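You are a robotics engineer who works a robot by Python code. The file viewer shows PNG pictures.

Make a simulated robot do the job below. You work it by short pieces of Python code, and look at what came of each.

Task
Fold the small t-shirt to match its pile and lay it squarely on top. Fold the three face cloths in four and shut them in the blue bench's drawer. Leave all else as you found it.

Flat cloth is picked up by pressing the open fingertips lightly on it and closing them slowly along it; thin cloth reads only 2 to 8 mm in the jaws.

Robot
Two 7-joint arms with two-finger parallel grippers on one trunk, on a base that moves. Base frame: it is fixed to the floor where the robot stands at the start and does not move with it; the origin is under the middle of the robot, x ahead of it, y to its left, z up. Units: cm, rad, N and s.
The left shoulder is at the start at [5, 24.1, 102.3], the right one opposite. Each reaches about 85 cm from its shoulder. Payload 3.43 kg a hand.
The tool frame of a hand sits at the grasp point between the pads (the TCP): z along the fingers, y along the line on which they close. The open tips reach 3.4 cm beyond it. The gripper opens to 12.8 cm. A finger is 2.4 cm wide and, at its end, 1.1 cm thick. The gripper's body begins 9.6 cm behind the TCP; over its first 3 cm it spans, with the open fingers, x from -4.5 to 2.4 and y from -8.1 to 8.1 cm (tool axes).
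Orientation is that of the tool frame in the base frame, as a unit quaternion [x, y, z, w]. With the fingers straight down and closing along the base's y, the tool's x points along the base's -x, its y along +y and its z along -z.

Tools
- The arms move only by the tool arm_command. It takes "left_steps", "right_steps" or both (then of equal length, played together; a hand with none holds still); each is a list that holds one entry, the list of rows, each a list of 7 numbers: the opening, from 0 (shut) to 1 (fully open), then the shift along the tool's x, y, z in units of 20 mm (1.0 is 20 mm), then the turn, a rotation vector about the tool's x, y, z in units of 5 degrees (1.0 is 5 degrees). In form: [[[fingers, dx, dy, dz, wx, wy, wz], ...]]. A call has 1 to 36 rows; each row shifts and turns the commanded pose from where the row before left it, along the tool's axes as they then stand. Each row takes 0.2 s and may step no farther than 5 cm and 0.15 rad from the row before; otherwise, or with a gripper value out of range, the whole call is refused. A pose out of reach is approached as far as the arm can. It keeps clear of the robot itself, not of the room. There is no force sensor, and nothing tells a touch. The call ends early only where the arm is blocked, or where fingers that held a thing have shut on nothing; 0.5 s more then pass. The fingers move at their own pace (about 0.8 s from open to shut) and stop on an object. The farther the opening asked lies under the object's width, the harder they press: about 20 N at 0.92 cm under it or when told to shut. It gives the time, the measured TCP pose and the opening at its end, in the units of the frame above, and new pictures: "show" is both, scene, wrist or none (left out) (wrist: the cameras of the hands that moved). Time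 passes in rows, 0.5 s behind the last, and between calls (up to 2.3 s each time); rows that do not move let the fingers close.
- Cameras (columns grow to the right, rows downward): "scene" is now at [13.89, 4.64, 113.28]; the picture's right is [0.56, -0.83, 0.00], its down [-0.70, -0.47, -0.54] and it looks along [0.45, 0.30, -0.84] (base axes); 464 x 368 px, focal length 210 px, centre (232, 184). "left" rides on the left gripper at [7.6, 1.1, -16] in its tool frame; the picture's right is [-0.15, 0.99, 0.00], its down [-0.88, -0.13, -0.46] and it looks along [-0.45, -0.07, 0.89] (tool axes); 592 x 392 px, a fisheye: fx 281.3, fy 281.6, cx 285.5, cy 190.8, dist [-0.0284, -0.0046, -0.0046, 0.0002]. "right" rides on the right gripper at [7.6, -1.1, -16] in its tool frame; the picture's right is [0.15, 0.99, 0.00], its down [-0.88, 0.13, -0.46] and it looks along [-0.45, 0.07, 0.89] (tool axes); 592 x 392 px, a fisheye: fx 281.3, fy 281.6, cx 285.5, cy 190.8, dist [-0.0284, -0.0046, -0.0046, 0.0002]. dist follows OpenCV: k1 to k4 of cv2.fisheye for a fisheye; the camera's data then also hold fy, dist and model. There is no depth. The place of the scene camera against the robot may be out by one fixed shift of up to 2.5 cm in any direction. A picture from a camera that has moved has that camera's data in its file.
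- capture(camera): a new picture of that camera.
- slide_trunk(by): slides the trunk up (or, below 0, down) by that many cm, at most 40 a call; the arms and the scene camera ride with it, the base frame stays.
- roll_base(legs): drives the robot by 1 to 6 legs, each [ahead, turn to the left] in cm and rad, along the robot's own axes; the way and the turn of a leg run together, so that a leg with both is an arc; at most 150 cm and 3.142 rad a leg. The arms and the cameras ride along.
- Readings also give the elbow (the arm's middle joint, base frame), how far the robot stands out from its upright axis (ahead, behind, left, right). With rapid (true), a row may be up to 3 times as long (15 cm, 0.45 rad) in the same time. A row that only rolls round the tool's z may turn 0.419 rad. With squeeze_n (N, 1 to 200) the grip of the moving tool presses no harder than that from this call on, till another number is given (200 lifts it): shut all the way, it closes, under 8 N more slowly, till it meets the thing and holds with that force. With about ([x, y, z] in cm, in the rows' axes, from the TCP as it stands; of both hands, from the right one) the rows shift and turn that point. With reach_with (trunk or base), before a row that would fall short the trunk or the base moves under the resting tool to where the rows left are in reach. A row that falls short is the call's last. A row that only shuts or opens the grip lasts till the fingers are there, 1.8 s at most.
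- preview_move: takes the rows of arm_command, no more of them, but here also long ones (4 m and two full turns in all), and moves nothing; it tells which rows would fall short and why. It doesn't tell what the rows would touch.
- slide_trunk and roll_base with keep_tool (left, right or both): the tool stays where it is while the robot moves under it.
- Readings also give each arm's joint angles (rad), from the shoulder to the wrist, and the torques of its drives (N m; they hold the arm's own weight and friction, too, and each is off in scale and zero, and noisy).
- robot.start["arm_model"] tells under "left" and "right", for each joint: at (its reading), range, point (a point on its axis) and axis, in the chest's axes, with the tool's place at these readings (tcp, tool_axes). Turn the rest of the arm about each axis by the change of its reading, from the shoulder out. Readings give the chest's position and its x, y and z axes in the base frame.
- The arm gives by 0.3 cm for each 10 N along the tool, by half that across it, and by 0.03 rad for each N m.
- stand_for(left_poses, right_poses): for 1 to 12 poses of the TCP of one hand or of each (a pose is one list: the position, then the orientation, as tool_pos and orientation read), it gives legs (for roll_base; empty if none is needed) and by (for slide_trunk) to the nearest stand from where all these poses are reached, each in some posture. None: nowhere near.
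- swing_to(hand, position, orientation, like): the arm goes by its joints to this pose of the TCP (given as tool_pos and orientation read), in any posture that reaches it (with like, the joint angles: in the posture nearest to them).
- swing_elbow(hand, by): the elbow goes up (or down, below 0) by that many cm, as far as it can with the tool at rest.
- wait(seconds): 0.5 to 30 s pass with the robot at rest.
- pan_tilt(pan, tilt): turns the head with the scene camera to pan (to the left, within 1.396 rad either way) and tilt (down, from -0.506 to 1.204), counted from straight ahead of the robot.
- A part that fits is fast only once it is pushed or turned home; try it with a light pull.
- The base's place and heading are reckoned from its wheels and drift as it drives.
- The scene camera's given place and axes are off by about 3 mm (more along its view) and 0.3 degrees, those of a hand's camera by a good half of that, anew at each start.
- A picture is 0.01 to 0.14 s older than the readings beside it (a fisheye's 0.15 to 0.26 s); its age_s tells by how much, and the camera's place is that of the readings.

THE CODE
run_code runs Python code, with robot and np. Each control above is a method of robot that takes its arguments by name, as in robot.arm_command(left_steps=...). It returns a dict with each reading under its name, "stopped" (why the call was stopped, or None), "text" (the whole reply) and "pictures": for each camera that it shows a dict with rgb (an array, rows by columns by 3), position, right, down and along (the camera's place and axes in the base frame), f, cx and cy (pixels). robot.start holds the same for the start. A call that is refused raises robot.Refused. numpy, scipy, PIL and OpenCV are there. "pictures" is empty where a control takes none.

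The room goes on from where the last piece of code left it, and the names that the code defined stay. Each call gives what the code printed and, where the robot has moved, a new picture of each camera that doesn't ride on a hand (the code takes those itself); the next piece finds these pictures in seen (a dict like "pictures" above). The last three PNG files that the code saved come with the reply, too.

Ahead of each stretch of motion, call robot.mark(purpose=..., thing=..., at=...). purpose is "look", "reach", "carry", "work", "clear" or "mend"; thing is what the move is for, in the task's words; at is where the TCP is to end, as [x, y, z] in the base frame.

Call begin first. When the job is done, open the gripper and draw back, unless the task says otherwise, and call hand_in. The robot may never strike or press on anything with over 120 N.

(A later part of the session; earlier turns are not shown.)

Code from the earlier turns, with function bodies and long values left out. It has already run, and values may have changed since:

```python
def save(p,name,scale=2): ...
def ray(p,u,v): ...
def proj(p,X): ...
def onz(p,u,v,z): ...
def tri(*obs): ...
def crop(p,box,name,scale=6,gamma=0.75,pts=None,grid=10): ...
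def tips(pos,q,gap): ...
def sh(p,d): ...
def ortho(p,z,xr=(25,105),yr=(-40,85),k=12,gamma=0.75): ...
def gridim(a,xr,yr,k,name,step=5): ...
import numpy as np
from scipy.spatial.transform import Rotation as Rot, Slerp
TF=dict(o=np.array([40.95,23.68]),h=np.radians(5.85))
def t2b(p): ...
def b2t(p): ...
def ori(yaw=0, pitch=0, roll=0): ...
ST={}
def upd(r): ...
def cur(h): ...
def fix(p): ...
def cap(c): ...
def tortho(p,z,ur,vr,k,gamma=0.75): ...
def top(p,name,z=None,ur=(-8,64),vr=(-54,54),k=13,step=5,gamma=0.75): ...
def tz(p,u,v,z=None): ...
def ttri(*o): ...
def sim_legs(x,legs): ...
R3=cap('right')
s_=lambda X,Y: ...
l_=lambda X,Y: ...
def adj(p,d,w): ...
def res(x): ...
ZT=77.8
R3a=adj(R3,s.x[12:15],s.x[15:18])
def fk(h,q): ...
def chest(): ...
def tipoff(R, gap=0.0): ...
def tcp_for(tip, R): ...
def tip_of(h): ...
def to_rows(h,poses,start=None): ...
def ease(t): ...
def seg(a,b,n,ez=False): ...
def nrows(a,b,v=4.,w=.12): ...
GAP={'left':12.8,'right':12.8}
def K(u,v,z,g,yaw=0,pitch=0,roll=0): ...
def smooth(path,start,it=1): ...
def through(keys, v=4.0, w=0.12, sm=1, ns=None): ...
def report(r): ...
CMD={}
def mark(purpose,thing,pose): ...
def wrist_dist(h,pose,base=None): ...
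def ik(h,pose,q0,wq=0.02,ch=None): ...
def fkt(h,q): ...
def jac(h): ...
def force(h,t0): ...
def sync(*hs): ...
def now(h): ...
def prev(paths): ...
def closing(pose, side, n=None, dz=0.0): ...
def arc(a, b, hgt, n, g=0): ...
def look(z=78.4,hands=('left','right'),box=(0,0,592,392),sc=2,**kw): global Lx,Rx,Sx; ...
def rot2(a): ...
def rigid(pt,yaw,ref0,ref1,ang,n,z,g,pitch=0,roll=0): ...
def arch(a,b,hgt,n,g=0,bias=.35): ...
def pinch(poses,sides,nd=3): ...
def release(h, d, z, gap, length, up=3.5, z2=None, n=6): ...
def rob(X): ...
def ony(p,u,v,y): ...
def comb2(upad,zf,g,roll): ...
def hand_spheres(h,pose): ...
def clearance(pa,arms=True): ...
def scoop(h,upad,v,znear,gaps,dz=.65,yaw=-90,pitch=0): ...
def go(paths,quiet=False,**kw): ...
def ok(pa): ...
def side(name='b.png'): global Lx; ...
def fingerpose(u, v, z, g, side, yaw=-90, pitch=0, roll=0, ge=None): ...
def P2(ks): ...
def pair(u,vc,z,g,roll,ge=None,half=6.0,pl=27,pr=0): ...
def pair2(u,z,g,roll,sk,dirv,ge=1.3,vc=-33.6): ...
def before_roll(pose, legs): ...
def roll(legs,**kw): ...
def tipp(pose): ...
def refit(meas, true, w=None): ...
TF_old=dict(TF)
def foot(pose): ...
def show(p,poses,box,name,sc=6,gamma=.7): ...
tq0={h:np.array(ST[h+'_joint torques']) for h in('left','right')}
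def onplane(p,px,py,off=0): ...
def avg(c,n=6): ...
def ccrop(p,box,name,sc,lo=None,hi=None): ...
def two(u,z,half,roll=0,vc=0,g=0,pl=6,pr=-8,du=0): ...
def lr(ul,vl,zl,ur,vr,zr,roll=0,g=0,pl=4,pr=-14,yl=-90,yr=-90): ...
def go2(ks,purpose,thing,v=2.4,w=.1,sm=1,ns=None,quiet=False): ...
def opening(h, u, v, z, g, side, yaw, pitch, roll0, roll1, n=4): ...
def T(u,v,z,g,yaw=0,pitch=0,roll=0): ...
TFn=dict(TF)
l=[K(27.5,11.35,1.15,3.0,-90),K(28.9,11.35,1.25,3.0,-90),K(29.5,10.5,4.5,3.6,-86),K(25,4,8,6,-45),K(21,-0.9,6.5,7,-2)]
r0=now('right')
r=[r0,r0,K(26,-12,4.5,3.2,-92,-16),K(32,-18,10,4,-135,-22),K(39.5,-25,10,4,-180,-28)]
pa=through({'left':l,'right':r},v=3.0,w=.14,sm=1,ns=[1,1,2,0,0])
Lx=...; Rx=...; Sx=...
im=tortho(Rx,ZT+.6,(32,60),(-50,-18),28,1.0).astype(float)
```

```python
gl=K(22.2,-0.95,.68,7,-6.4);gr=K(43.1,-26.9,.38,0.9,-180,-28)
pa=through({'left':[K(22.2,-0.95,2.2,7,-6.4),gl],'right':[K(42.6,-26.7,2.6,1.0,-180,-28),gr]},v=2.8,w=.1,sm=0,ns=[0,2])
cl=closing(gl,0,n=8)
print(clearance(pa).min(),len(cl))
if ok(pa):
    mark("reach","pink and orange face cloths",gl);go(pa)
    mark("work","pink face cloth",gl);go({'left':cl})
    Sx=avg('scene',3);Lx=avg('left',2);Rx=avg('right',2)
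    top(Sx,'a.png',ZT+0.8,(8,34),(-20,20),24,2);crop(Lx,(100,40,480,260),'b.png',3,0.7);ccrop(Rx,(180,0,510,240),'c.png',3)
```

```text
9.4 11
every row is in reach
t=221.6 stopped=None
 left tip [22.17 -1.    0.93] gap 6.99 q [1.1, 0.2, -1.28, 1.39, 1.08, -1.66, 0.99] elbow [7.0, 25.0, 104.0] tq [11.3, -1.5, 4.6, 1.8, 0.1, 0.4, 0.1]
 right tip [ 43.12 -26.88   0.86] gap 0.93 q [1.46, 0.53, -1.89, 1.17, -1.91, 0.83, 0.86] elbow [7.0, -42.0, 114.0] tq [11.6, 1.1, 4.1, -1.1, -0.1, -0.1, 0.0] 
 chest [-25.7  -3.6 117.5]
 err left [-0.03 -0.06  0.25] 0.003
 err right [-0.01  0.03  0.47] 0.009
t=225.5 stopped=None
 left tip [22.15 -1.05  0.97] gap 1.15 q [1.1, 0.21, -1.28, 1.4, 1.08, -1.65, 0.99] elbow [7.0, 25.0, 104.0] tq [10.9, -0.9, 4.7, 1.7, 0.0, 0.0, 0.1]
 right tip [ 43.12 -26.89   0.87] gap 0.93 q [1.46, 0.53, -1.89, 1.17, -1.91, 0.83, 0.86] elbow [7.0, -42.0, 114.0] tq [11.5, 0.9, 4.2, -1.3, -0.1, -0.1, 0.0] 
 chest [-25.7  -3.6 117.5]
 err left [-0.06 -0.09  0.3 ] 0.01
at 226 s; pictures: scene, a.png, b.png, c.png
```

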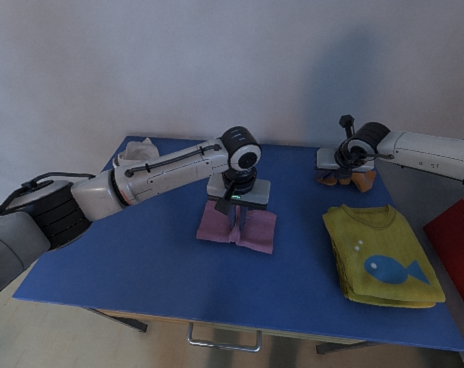

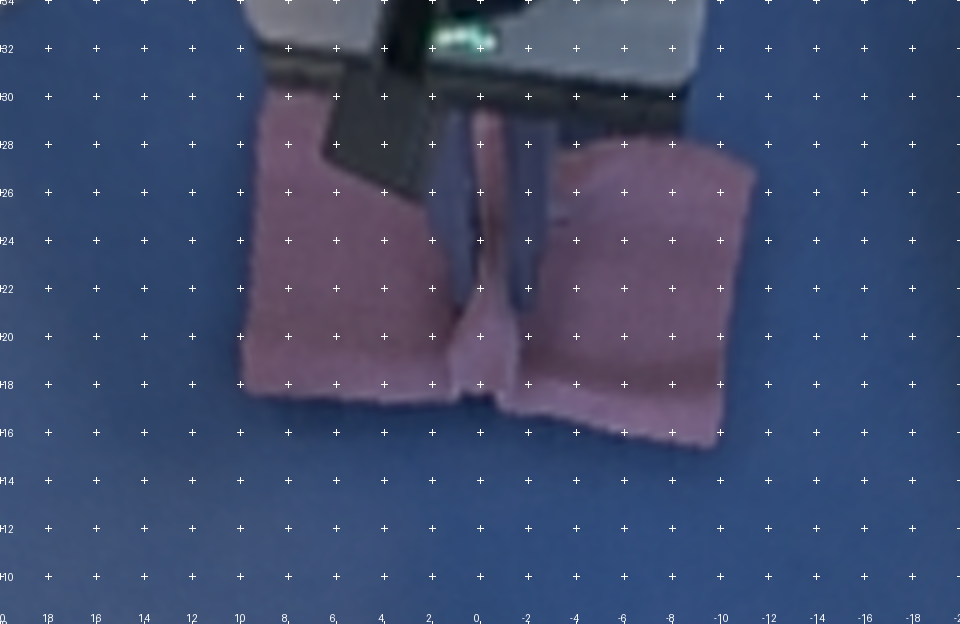

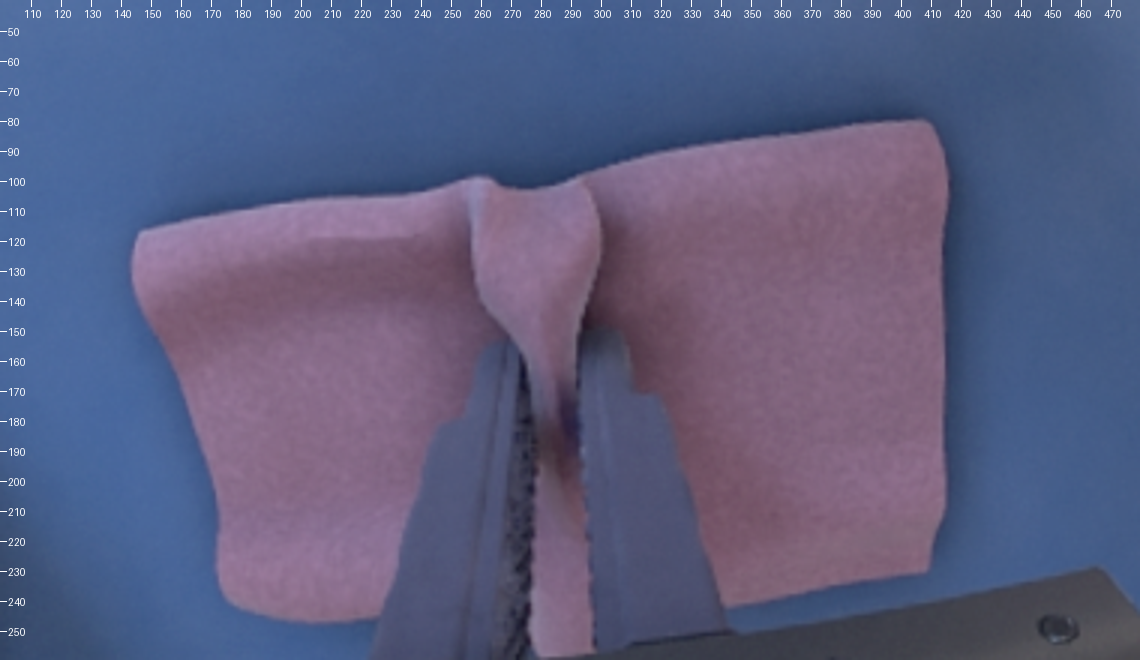

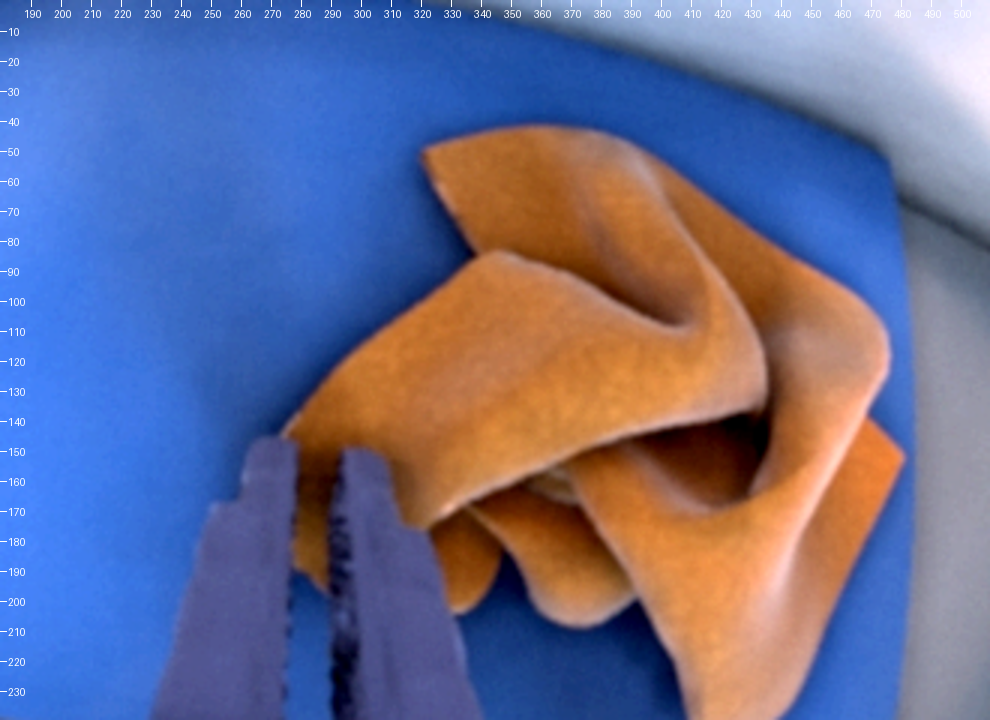

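```python
from scipy.interpolate import CubicSpline
def spl(pts,step):
    pts=np.array(pts,float);s=np.r_[0,np.cumsum(np.linalg.norm(np.diff(pts,axis=0),axis=1))];cs=CubicSpline(s,pts,bc_type='natural')
    f=cs(np.linspace(0,s[-1],400));sl=np.r_[0,np.cumsum(np.linalg.norm(np.diff(f,axis=0),axis=1))];n=int(np.ceil(sl[-1]/step))
    t=np.linspace(0,1,n+1);t=0.7*t+0.3*ease(t)
    return np.c_[tuple(np.interp(t*sl[-1],sl,f[:,i]) for i in range(pts.shape[1]))]
def tract(path,th0,l):
    th=[np.radians(th0)]
    for d in np.diff(path,axis=0):
        t=th[-1]
        for _ in range(5):t+=(np.cos(t)*d[1]-np.sin(t)*d[0])/5/l
        th.append(t)
    return np.degrees(th)
P=spl([(43.1,-26.9),(42,-12),(38,-1),(30,5.5),(20,5),(12,0),(6,-7)],3.2)
th=tract(P,115,15)
out=np.array([(41.8,-24.85),(53.6,-28.9),(55.7,-34),(51,-45.5),(47.5,-46.4),(37.5,-39)])
for p,t in zip(P[::2],th[::2]):
    c,s=np.cos(np.radians(t-115)),np.sin(np.radians(t-115));o=(out-P[0])@np.array([[c,s],[-s,c]])+p
    print(p.round(0),round(t),o[[1,4,5]].round(0).tolist())
print(len(P),th[-1])
```

```text
[ 43. -27.] 115 [[54.0, -29.0], [48.0, -46.0], [38.0, -39.0]]
[ 43. -22.] 109 [[53.0, -25.0], [45.0, -42.0], [36.0, -33.0]]
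[ 43. -16.] 104 [[52.0, -20.0], [43.0, -36.0], [35.0, -27.0]]
[ 42. -10.] 102 [[51.0, -14.0], [42.0, -30.0], [33.0, -20.0]]
[39. -3.] 105 [[49.0, -7.0], [40.0, -23.0], [32.0, -14.0]]
[35.  2.] 113 [[46.0, 0.0], [39.0, -17.0], [29.0, -9.0]]
[29.  6.] 128 [[39.0, 6.0], [37.0, -12.0], [26.0, -7.0]]
[22.  6.] 147 [[32.0, 9.0], [36.0, -9.0], [23.0, -8.0]]
[16.  3.] 166 [[24.0, 10.0], [34.0, -6.0], [22.0, -9.0]]
[11. -1.] 183 [[17.0, 8.0], [31.0, -4.0], [20.0, -11.0]]
[ 7. -5.] 196 [[11.0, 5.0], [27.0, -4.0], [19.0, -13.0]]
22 201.25653387916603
at 226 s; pictures: none, as the robot has not moved
```

```python
n=len(P)-1
rr=[K(P[i,0],P[i,1],.55,0.9,-180+(th[i]-115),-28+16*ease(np.clip((i-5)/(n-5),0,1))) for i in range(1,n+1)]
ll=through({'left':[K(22.2,-0.95,9,0,-6.4),K(21,2,14,0,-5),K(16,14,15.5,0,0),K(13,25,15.5,0,0)]},v=3.2,sm=1,ns=[4,2,0,0])['left']
print(len(ll),len(rr))
rr=[K(43.1,-26.9,.55,.9,-180,-28)]*2+rr
ll=ll+[ll[-1]]*(len(rr)-len(ll))
pa={'left':ll,'right':rr}
print(clearance(pa).round(0))
if ok(pa):
    k=8
    mark("carry","pink and orange face cloths",pa['left'][k-1]);go({h:pa[h][:k] for h in pa})
    Sx=avg('scene',3);Lx=avg('left',2);Rx=avg('right',2)
    ccrop(Sx,(130,100,400,280),'a.png',4);crop(Lx,(100,40,480,260),'b.png',3,0.7);ccrop(Rx,(180,0,510,240),'c.png',3)
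```

```text
15 21
[12. 12. 10.  7.  6.  5.  4.  4.  4.  4.  3.  3.  4.  6.  9. 10. 10. 10.
 12. 13. 15. 17. 20.]
every row is in reach
t=228.0 stopped=None
 left tip [18.95  6.76 14.65] gap 1.14 q [1.42, 0.51, -1.32, 1.76, 1.47, -1.76, 1.18] elbow [7.0, 34.0, 114.0] tq [13.4, -0.9, 7.0, 0.0, -0.0, 0.1, 0.2]
 right tip [41.73 -9.81  0.86] gap 0.85 q [1.44, 0.07, -1.9, 0.96, -1.99, 1.05, 1.34] elbow [10.0, -28.0, 113.0] tq [12.3, -0.7, 4.5, -0.9, 0.0, 0.1, 0.1] 
 chest [-25.7  -3.6 117.5]
 err left [-0.06 -0.04  0.05] 0.005
 err right [0.14 0.03 0.31] 0.007
at 231 s; pictures: scene, a.png, b.png, c.png
```

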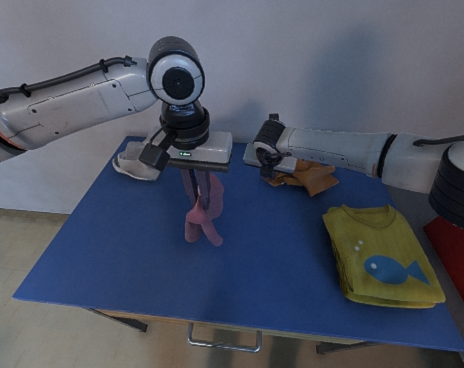

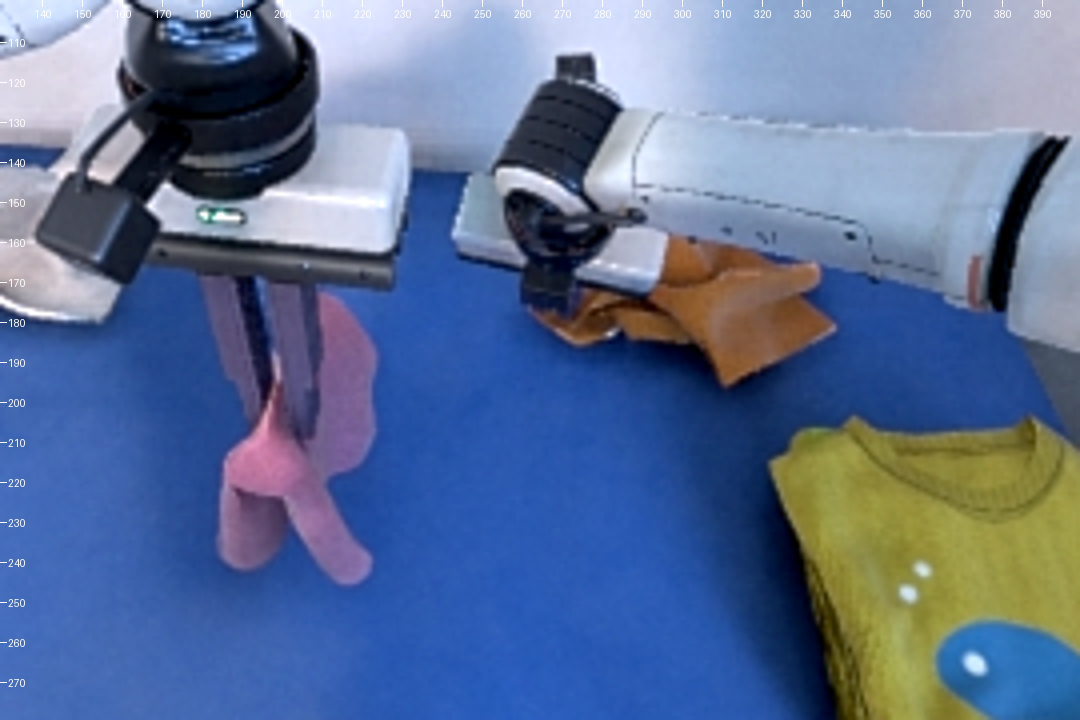

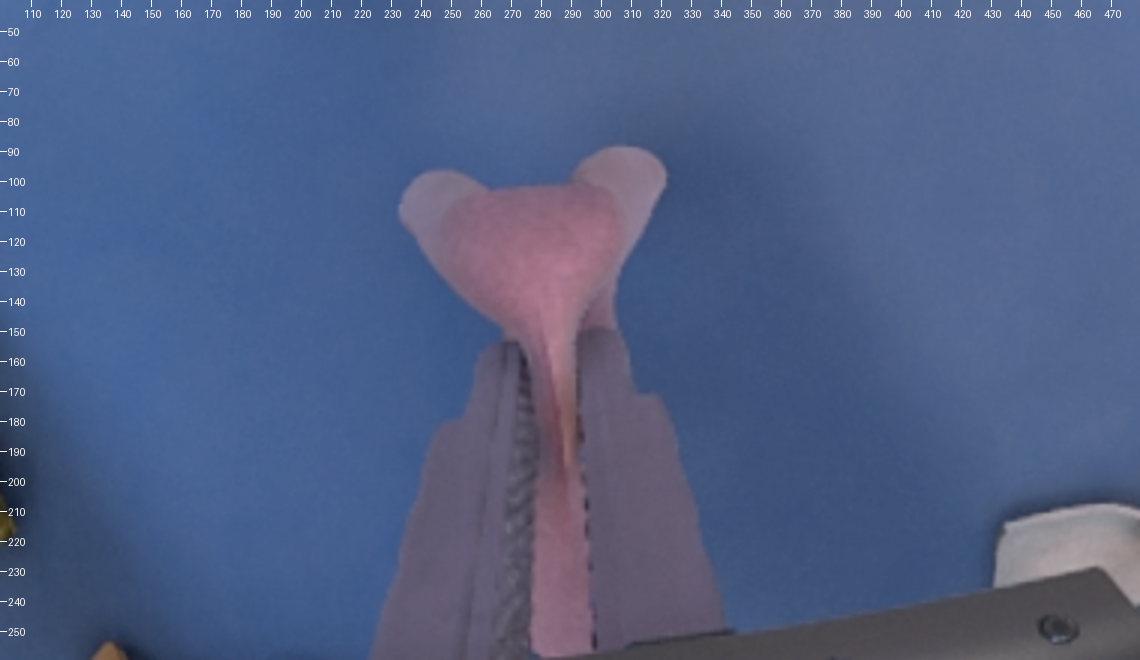

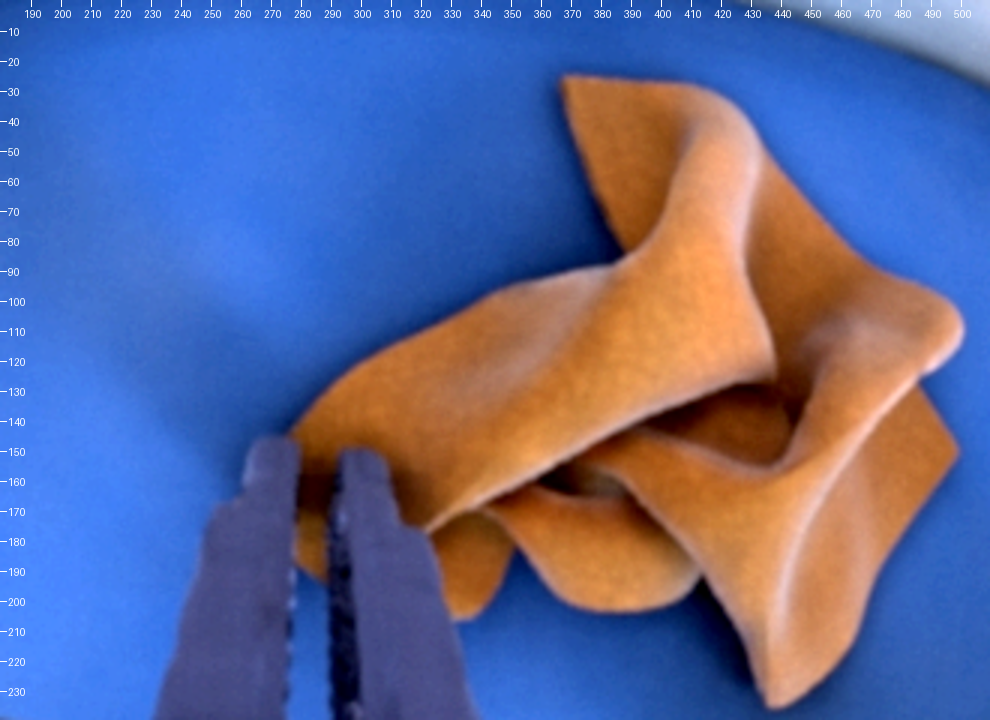

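```python
rr=pa['right'][8:]
ll=through({'left':[K(14,18,15.5,0,0),K(10,27,15.5,0,0)]},v=4.2,sm=1)['left']
ll=ll+[ll[-1]]*(len(rr)-len(ll));pa={'left':ll,'right':rr}
print(clearance(pa).round(0))
if ok(pa):
    mark("carry","orange face cloth",rr[-1]);go(pa)
    Sx=avg('scene',3);Rx=avg('right',2)
    top(Sx,'a.png',ZT+0.6,(-8,40),(-26,26),18,4);ccrop(Rx,(0,0,592,300),'c.png',2)
```

```text
[ 5.  6.  7.  8.  9. 11. 12. 13. 12. 12. 14. 15. 17. 19. 21.]
every row is in reach
Traceback (most recent call last):
  File "code100", line 6, in <module>
    mark("carry","orange face cloth",rr[-1]);go(pa)
                                             ~~^^^^
Refused: row 7 steps farther than a row can; nothing moved
at 231 s; pictures: scene
```

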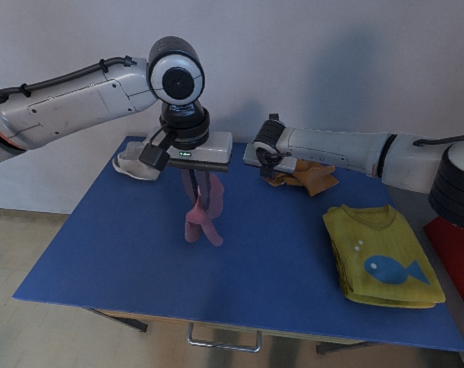

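```python
def resample(pa,v=4.6,w=.14):
    # spread the rows evenly so that none is too long
    hs=list(pa);full={h:[now(h)]+pa[h] for h in hs};n=len(pa[hs[0]])
    c=np.array([max([1.]+[max(np.linalg.norm(full[h][i+1][0]-full[h][i][0])/v,(full[h][i][1].inv()*full[h][i+1][1]).magnitude()/w) for h in hs]) for i in range(n)])
    if c.max()<=1:return pa
    s=np.r_[0,np.cumsum(c)];m=int(np.ceil(s[-1]));out={h:[] for h in hs}
    for t in np.interp(np.linspace(0,s[-1],m+1)[1:],s,np.arange(n+1)):
        i=min(int(t),n-1);f=t-i
        for h in hs:
            a_,b_=full[h][i],full[h][i+1]
            out[h].append((a_[0]+(b_[0]-a_[0])*f,Slerp([0,1],Rot.concatenate([a_[1],b_[1]]))(min(f,1)),a_[2]+(b_[2]-a_[2])*f))
    return out
pa=resample(pa);print(len(pa['left']),clearance(pa).min())
if ok(pa):
    mark("carry","orange face cloth",pa['right'][-1]);go(pa)
    Sx=avg('scene',3);Rx=avg('right',2)
    top(Sx,'a.png',ZT+0.6,(-8,40),(-26,26),18,4);ccrop(Rx,(0,0,592,300),'c.png',2)
```

```text
16 5.1
every row is in reach
t=234.7 stopped=None
 left tip [ 9.96 26.97 15.45] gap 1.12 q [1.34, 1.26, -1.2, 2.2, 1.6, -1.72, 0.92] elbow [-10.0, 49.0, 116.0] tq [8.6, 0.4, 6.1, -0.5, -0.0, 0.0, 0.1]
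 right tip [ 6.23 -6.77  0.78] gap 0.89 q [1.62, 0.45, -2.07, 2.14, -1.87, 0.94, 0.26] elbow [8.0, -40.0, 118.0] tq [8.0, -0.3, 3.3, 0.4, 0.4, 0.2, -0.1] 
 chest [-25.6  -3.6 117.4]
 err left [-0.04 -0.02 -0.05] 0.005
 err right [0.18 0.23 0.24] 0.011
at 236 s; pictures: scene, a.png, c.png
```

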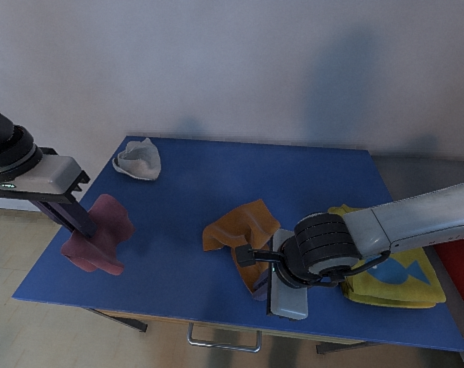

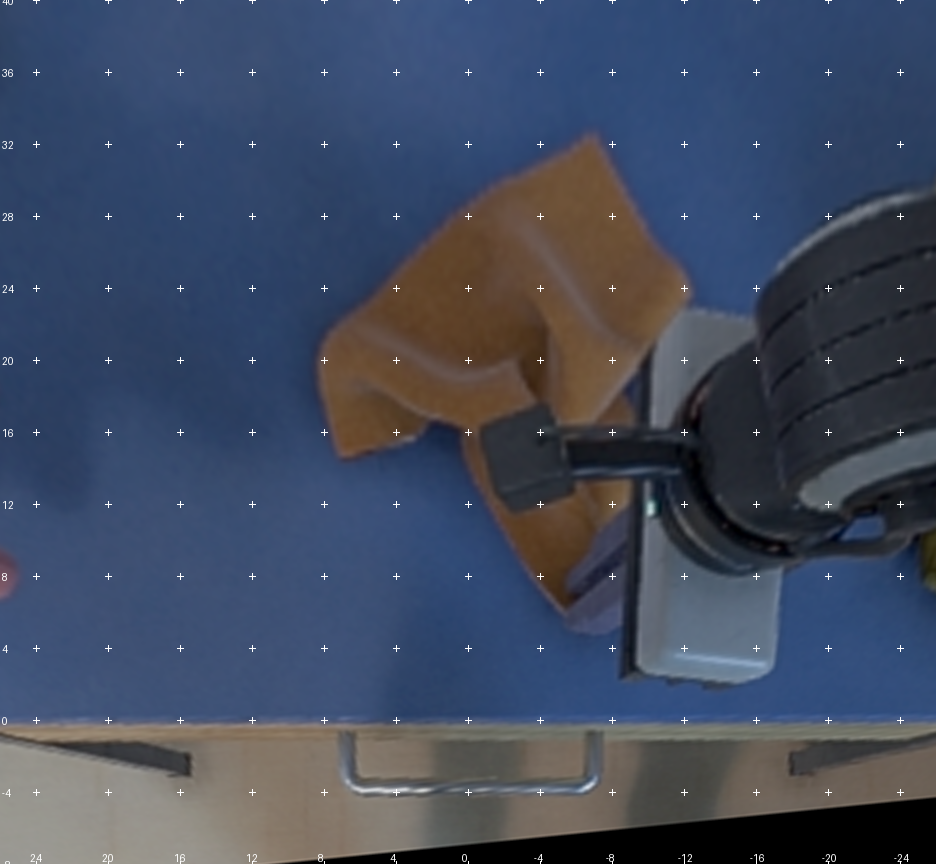

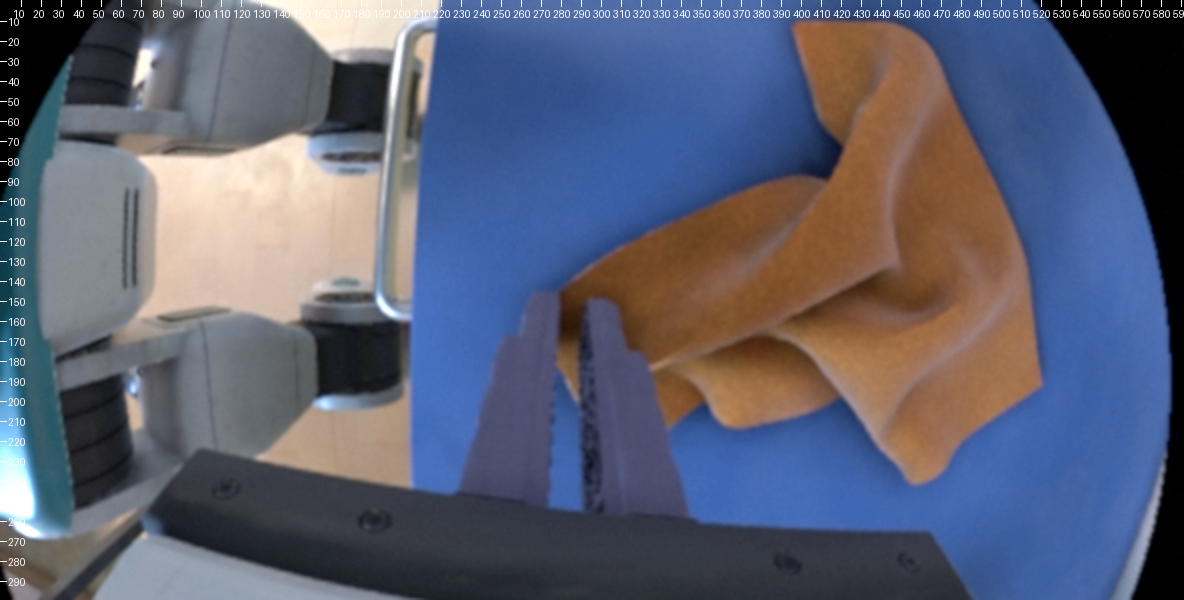

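```python
legs=[[-12.9,0]]
b=K(-3.7,-2.5,5,3.2,-90,-8,6);b0=before_roll(b,legs)
pa=through({'right':[K(6.4,-6.6,3,1.5,-93,-12),b0]},v=2.5,w=.1)
if ok(pa):
    mark("clear","orange face cloth",b0);go(pa,True)
    mark("reach","drawer",b);roll(legs)
    Sx=avg('scene',3);Rx=avg('right',3)
    top(Sx,'a.png',ZT+0.2,(-10,65),(-52,52),10,10);crop(Rx,(100,0,500,260),'c.png',3,.7)
```

```text
every row is in reach
t=239.3 stopped=None
 left tip [-3.6  27.04 15.56] gap 1.12 q [1.33, 1.26, -1.2, 2.2, 1.59, -1.72, 0.92] elbow [-23.0, 50.0, 116.0] tq [8.0, 0.6, 6.3, -0.9, -0.0, 0.1, 0.2]
 right tip [-4.24 -2.34  5.09] gap 3.17 q [1.72, 0.25, -1.99, 2.04, -1.76, 1.06, 0.26] elbow [-4.0, -34.0, 121.0] tq [11.6, 0.0, 6.6, -0.6, -0.2, -0.1, 0.0] 
 chest [-39.2  -3.6 117.6]
[2.11, 16.85, 0.118]
at 241 s; pictures: scene, a.png, c.png
```

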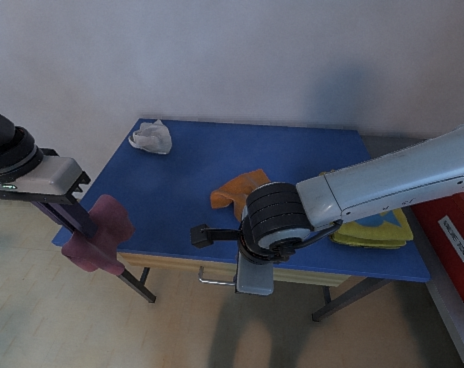

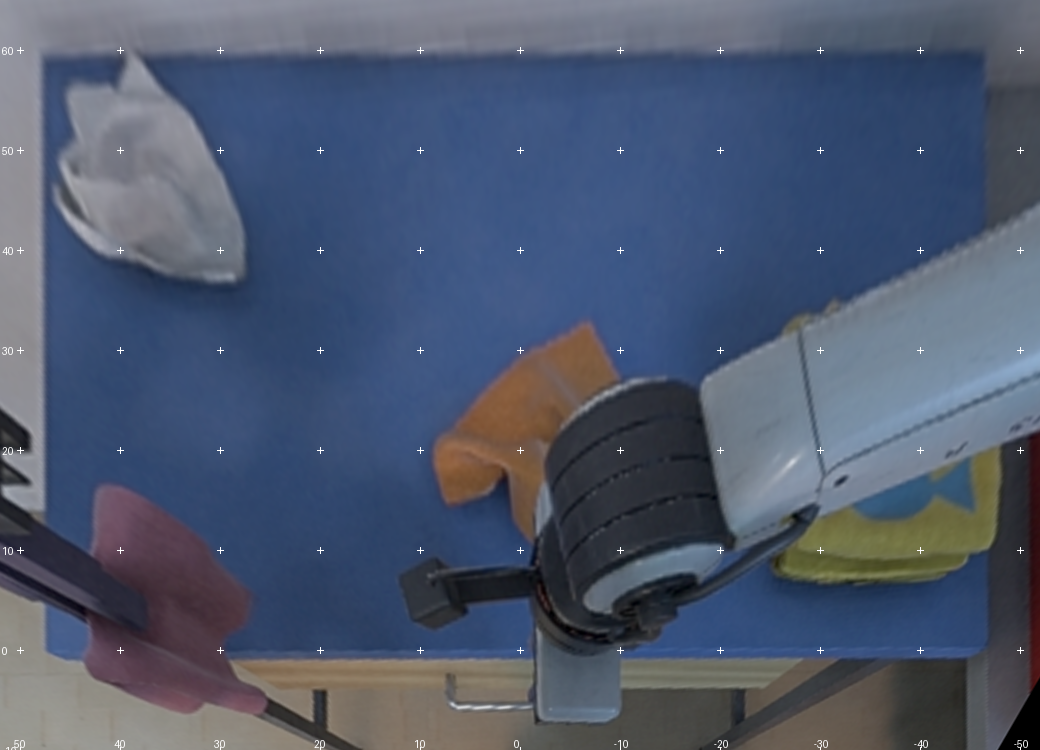

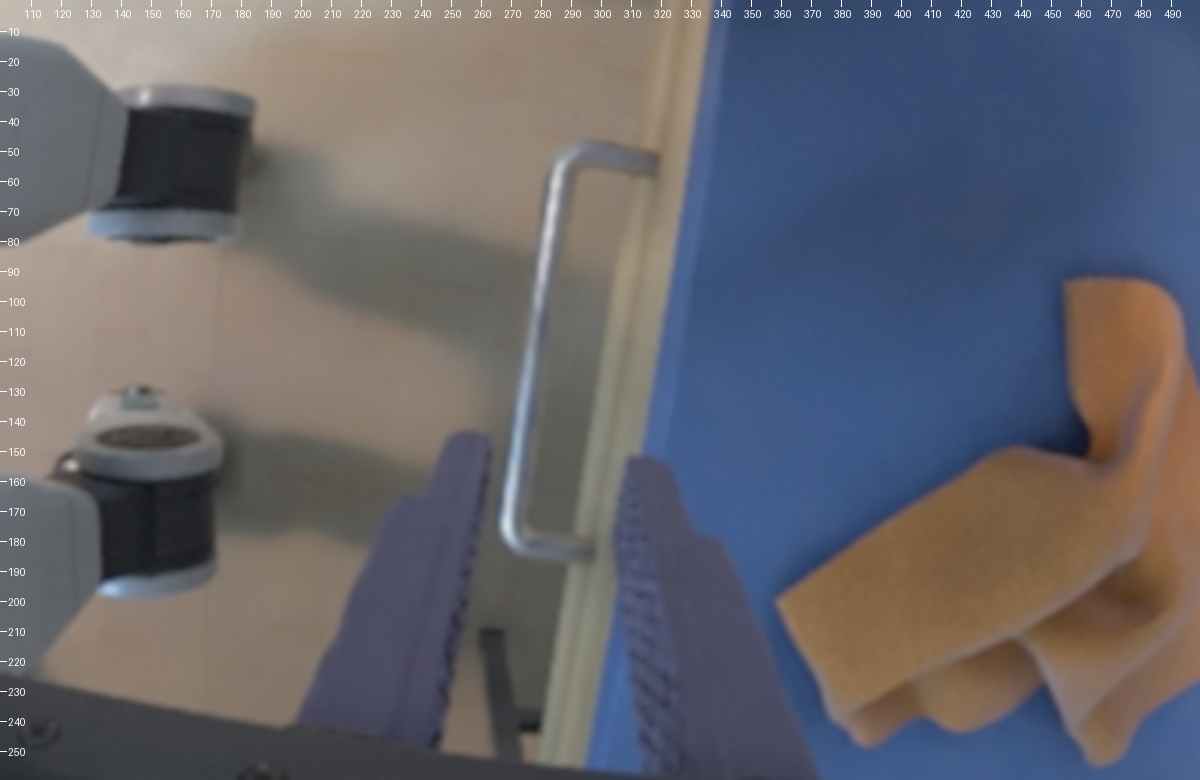

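```python
ccrop(Sx,(185,250,250,295),'a.png',14)
for z in(69,70.2,71.5):
    print(z,'bar',tz(Rx,283,70,z)[:2],tz(Rx,276,120,z)[:2],tz(Rx,270,168,z)[:2],'roots',tz(Rx,319,55,z)[:2],tz(Rx,297,183,z)[:2],'scene bar',tz(Sx,215,281.5,z)[:2],'root',tz(Sx,201.3,268.5,z)[:2])
print('edge top',tz(Rx,334,50,78),tz(Rx,322,130,78),'edge low',tz(Rx,330,50,75.5),tz(Rx,316,130,75.5))
print(ST['stands out'],b2t(np.r_[ST['robot x, y, heading'][:2],0]),ST['chest axes'])
```

```text
69 bar [-3.69  5.77] [-3.66 -0.43] [-3.59 -6.49] roots [0.36 8.42] [ 0.14 -8.1 ] scene bar [-2.95  4.2 ] root [0.08 8.57]
70.2 bar [-3.82  5.65] [-3.79 -0.32] [-3.72 -6.18] roots [0.09 8.21] [-0.12 -7.73] scene bar [-3.3   4.07] root [-0.32  8.36]
71.5 bar [-3.96  5.53] [-3.92 -0.21] [-3.86 -5.83] roots [-0.2   7.98] [-0.41 -7.32] scene bar [-3.67  3.93] root [-0.76  8.12]
edge top [-0.36  7.62 78.  ] [-3.0e-01  2.0e-02  7.8e+01] edge low [-7.00e-02  8.04e+00  7.55e+01] [-0.22 -0.32 75.5 ]
[40.0, 28.0, 60.0, 36.0] [-38.75576629  -3.42987711   0.        ] [[0.9929, 0.1192, 0.0029], [-0.1192, 0.9929, 0.0], [-0.0029, -0.0003, 1.0]]
at 241 s; pictures: a.png
```

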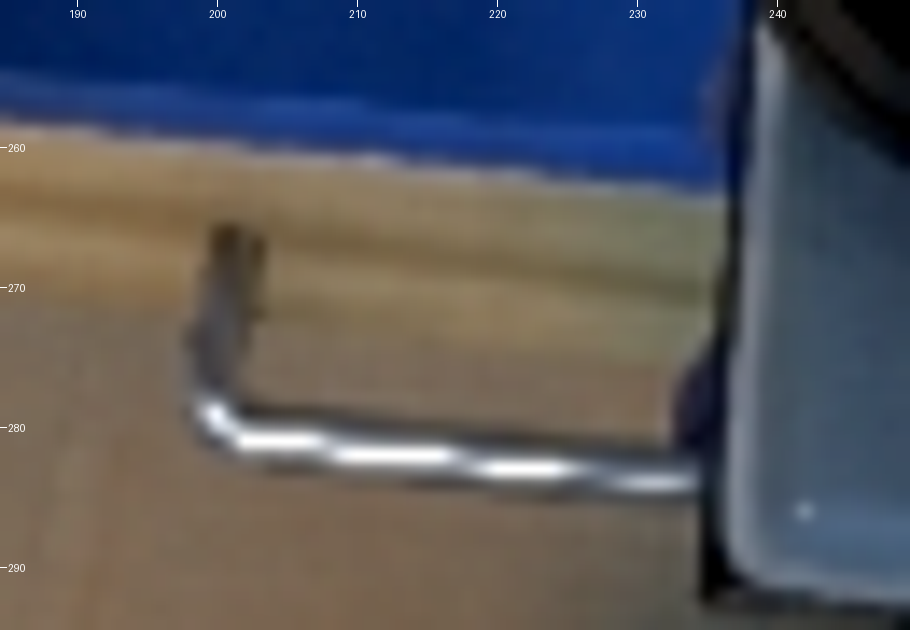

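```python
def H(u,g,roll,z=70.5,v=-1.5,pitch=-8):
    R=ori(-90,pitch,roll);return (t2b([u,v,z])-1.3*R.apply([0,0,1]),R,g)
sync()
pa=through({'right':[H(-4.7,2.5,10,z=77),H(-3.95,2.5,10)]},v=2.6,w=.1,sm=0)
pa['right']+=[H(-3.9,1.6,10),H(-3.9,0,10),H(-3.9,0,10)]
pull=[H(-3.9-18.4*t,0,10-30*ease(np.clip((t-.15)/.8,0,1))) for t in np.linspace(0,1,12)[1:]]
if ok({'right':pa['right']+pull}):
    mark("reach","drawer",pa['right'][-1]);go(pa)
    tq0=np.array(ST['right_joint torques'])
    if 0.5<ST['right_finger_gap']<1.5:
        mark("work","drawer",pull[-1]);go({'right':[H(-4.4,0,10),H(-5.05,0,10)]})
        Rx=cap('right');crop(Rx,(100,0,500,260),'c.png',3,.7)
```

```text
every row is in reach
t=244.4 stopped=None
 left tip [-3.35 27.05 15.44] gap 1.12 q [1.33, 1.26, -1.21, 2.2, 1.59, -1.72, 0.92] elbow [-23.0, 50.0, 116.0] tq [8.4, 1.2, 6.1, -0.7, 0.0, 0.1, 0.2]
 right tip [-3.04 -1.22 -9.56] gap 1.19 q [1.41, 0.11, -2.19, 1.78, -2.17, 0.92, 0.38] elbow [-3.0, -30.0, 112.0] tq [8.4, -1.2, 5.1, 2.9, 0.8, -0.5, 0.2] 
 chest [-38.9  -3.6 117.6]
 err right [ 0.48  0.05 -0.07] 0.007
t=245.2 stopped=None
 left tip [-3.29 27.05 15.43] gap 1.12 q [1.33, 1.26, -1.21, 2.2, 1.59, -1.72, 0.92] elbow [-23.0, 50.0, 116.0] tq [8.5, 1.0, 6.3, -0.5, -0.0, 0.1, 0.2]
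 right tip [-3.4  -1.23 -9.55] gap 1.19 q [1.4, 0.11, -2.19, 1.8, -2.21, 0.94, 0.42] elbow [-3.0, -30.0, 111.0] tq [2.8, -3.2, 4.6, 7.5, 2.6, -1.6, 0.3] 
 chest [-38.8  -3.6 117.6]
 err right [ 1.21  0.12 -0.07] 0.022
!!! t: 245.2
left_tool_pos: [33.73, 51.32, 96.63]
left_orientation: [-0.058, 0.998, -0.002, 0.0]
left_finger_gap: 1.12
left_joint angles: [1.33, 1.262, -1.206, 2.196, 1.592, -1.721, 0.92]
left_joint torques: [8.52, 0.98, 6.26, -0.51, -0.04, 0.1, 0.15]
left_elbow: [11.6, 71.3, 115.7]
right_tool_pos: [36.36, 22.66, 71.7]
right_orientation: [0.653, 0.748, 0.119, 0.013]
right_finger_gap: 1.19
right_joint 
Traceback (most recent call last):
  File "code104", line 11, in <module>
    mark("work","drawer",pull[-1]);go({'right':[H(-4.4,0,10),H(-5.05,0,10)]})
                                   ~~^^^^^^^^^^^^^^^^^^^^^^^^^^^^^^^^^^^^^^^^
RuntimeError: move did not finish
at 245 s; pictures: scene
```

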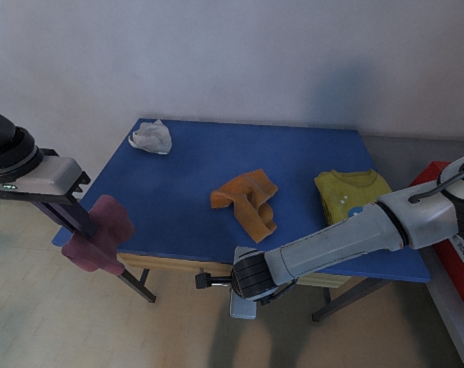

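```python
CMD['right']=H(-5.05+.35,0,10)
def wrench(h,tq,tq0):
    q=np.array(ST[h+'_joint angles']);p,R,pts,ax=fk(h,q);c,A=chest()
    J=np.array([np.cross(ax[i],(p-pts[i])/100) for i in range(7)])
    f=np.linalg.lstsq(J,np.array(tq)-np.array(tq0),rcond=None)[0];f=A@f
    return (b2t(f+np.r_[TF['o'],0])).round(1)
print(wrench('right',ST['right_joint torques'],tq0),wrench('right',ST['right_joint torques'],[9.8,-0.5,5.5,0,0,0,0]))
Rx=avg('right',2);crop(Rx,(100,0,500,260),'c.png',3,.7)
Lx=avg('left',2);crop(Lx,(0,0,592,392),'b.png',2,.7)
```

```text
[-10.4   0.1  -0.8] [-16.4  -2.2   3.5]
at 245 s; pictures: c.png, b.png
```

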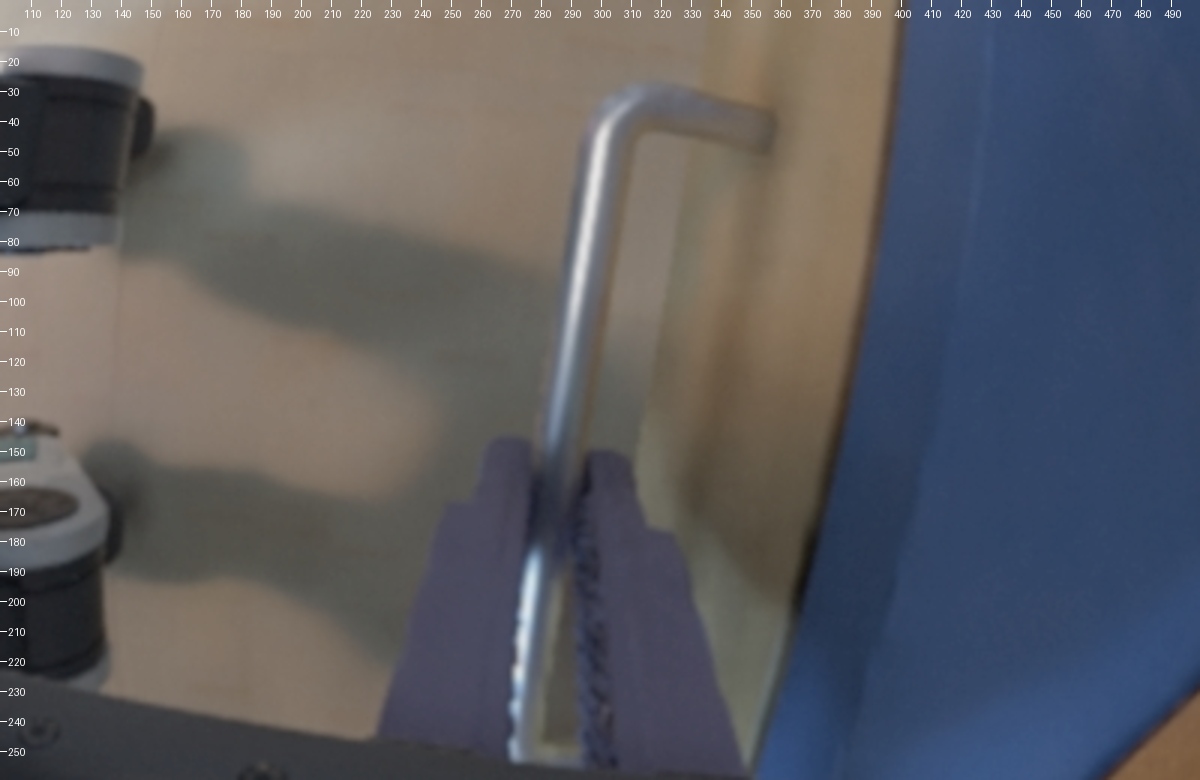

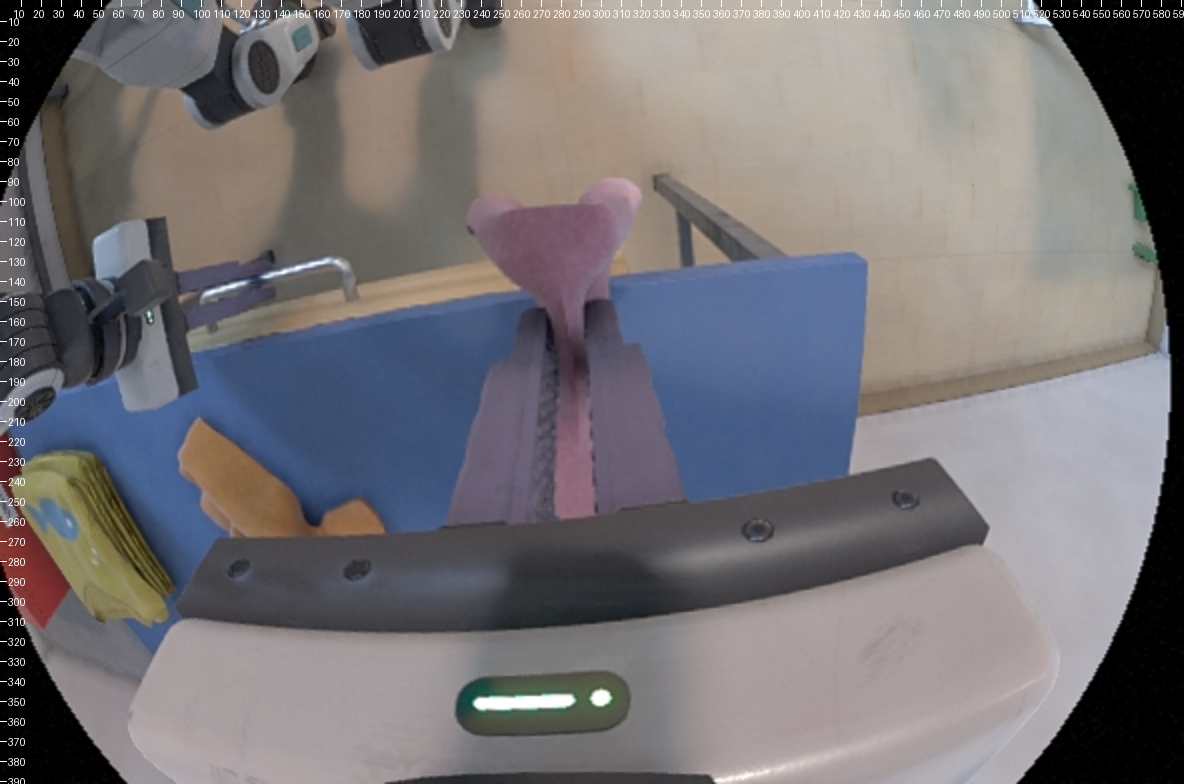

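```python
def go(paths,quiet=False,tol=1.2,**kw):
    n=len(next(iter(paths.values())));r=None;bad=False
    for i in range(0,n,36):
        a={h+'_steps':[to_rows(h,paths[h][i:i+36],CMD[h][:2])] for h in paths}
        r=upd(robot.arm_command(**a,**kw))
        for h in paths:CMD[h]=paths[h][min(i+35,n-1)];GAP[h]=CMD[h][2]
        hard=bool(r['stopped']) or 'short' in r['text']
        bad=hard or any(np.linalg.norm(cur(h)[0]-CMD[h][0])>tol for h in paths)
        if bad:break
    if not quiet or bad:
        report(r)
        for h in paths:print(' err',h,(cur(h)[0]-paths[h][-1][0]).round(2),round(float((cur(h)[1].inv()*paths[h][-1][1]).magnitude()),3))
    if bad:
        print('!!!',r['stopped'],r['text'][-600:])
        if hard:sync(*paths)
        raise RuntimeError('move did not finish')
    return r
mark("work","drawer",pull[-1]);go({'right':[H(-5.5,0,10),H(-6.4,0,10)]},tol=4)
print(wrench('right',ST['right_joint torques'],[9.8,-0.5,5.5,0,0,0,0]))
Rx=avg('right',2);crop(Rx,(100,0,500,260),'c.png',3,.7)
```

```text
t=246.1 stopped=None
 left tip [-3.3  27.06 15.43] gap 1.12 q [1.33, 1.26, -1.2, 2.2, 1.59, -1.72, 0.92] elbow [-23.0, 50.0, 116.0] tq [8.2, 1.1, 6.1, -0.4, 0.0, 0.2, 0.1]
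 right tip [-5.1  -1.22 -9.55] gap 1.19 q [1.4, 0.1, -2.2, 1.85, -2.25, 0.97, 0.48] elbow [-4.0, -29.0, 111.0] tq [2.9, -4.0, 4.6, 7.4, 2.7, -1.6, 0.2] 
 chest [-38.8  -3.6 117.6]
 err right [ 0.87  0.09 -0.07] 0.022
[-16.3  -1.4   3.2]
at 246 s; pictures: scene, c.png
```

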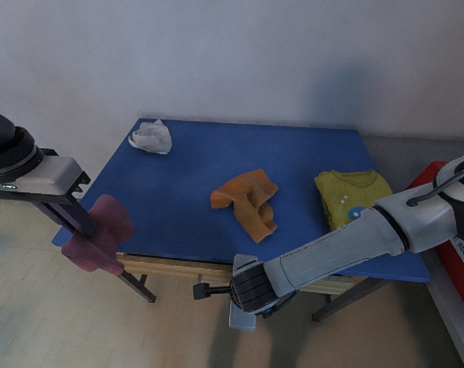

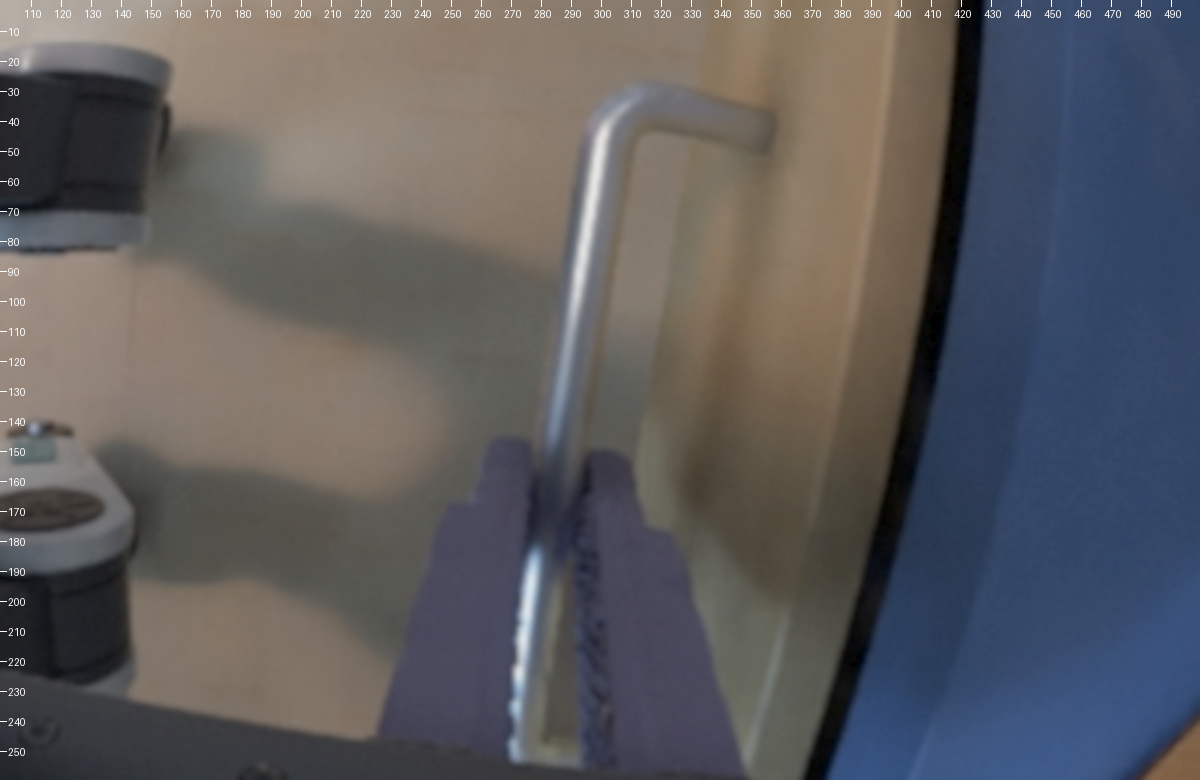

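```python
for ue in(-23.2,-22.6,-22):
    pull=[H(-6.4+(ue+6.4)*(0.7*t+0.3*ease(t)),0,10-22*ease(np.clip((t)/.85,0,1))) for t in np.linspace(0,1,10)[1:]]
    if ok({'right':pull}):
        print(ue);mark("work","drawer",pull[-1]);go({'right':pull},tol=2.5);break
Sx=avg('scene',3);Rx=avg('right',2);Lx=avg('left',2)
crop(Sx,(60,200,440,368),'a.png',3,.7);crop(Lx,(0,0,592,392),'b.png',2,.7);crop(Rx,(0,0,592,392),'c.png',2,.7)
```

```text
every row is in reach
-23.2
t=248.2 stopped=None
 left tip [-3.31 27.04 15.43] gap 1.12 q [1.33, 1.26, -1.21, 2.2, 1.59, -1.72, 0.92] elbow [-23.0, 50.0, 116.0] tq [7.9, 1.5, 6.3, -0.3, -0.0, 0.1, 0.2]
 right tip [-22.73  -1.22  -9.4 ] gap 1.19 q [1.28, 0.08, -2.19, 2.02, -2.05, 0.95, 0.54] elbow [-4.0, -28.0, 108.0] tq [0.4, -4.7, 2.0, 7.9, 2.9, -2.3, 0.1] 
 chest [-38.9  -3.6 117.6]
 err right [0.81 0.1  0.1 ] 0.026
at 249 s; pictures: scene, a.png, b.png, c.png
```

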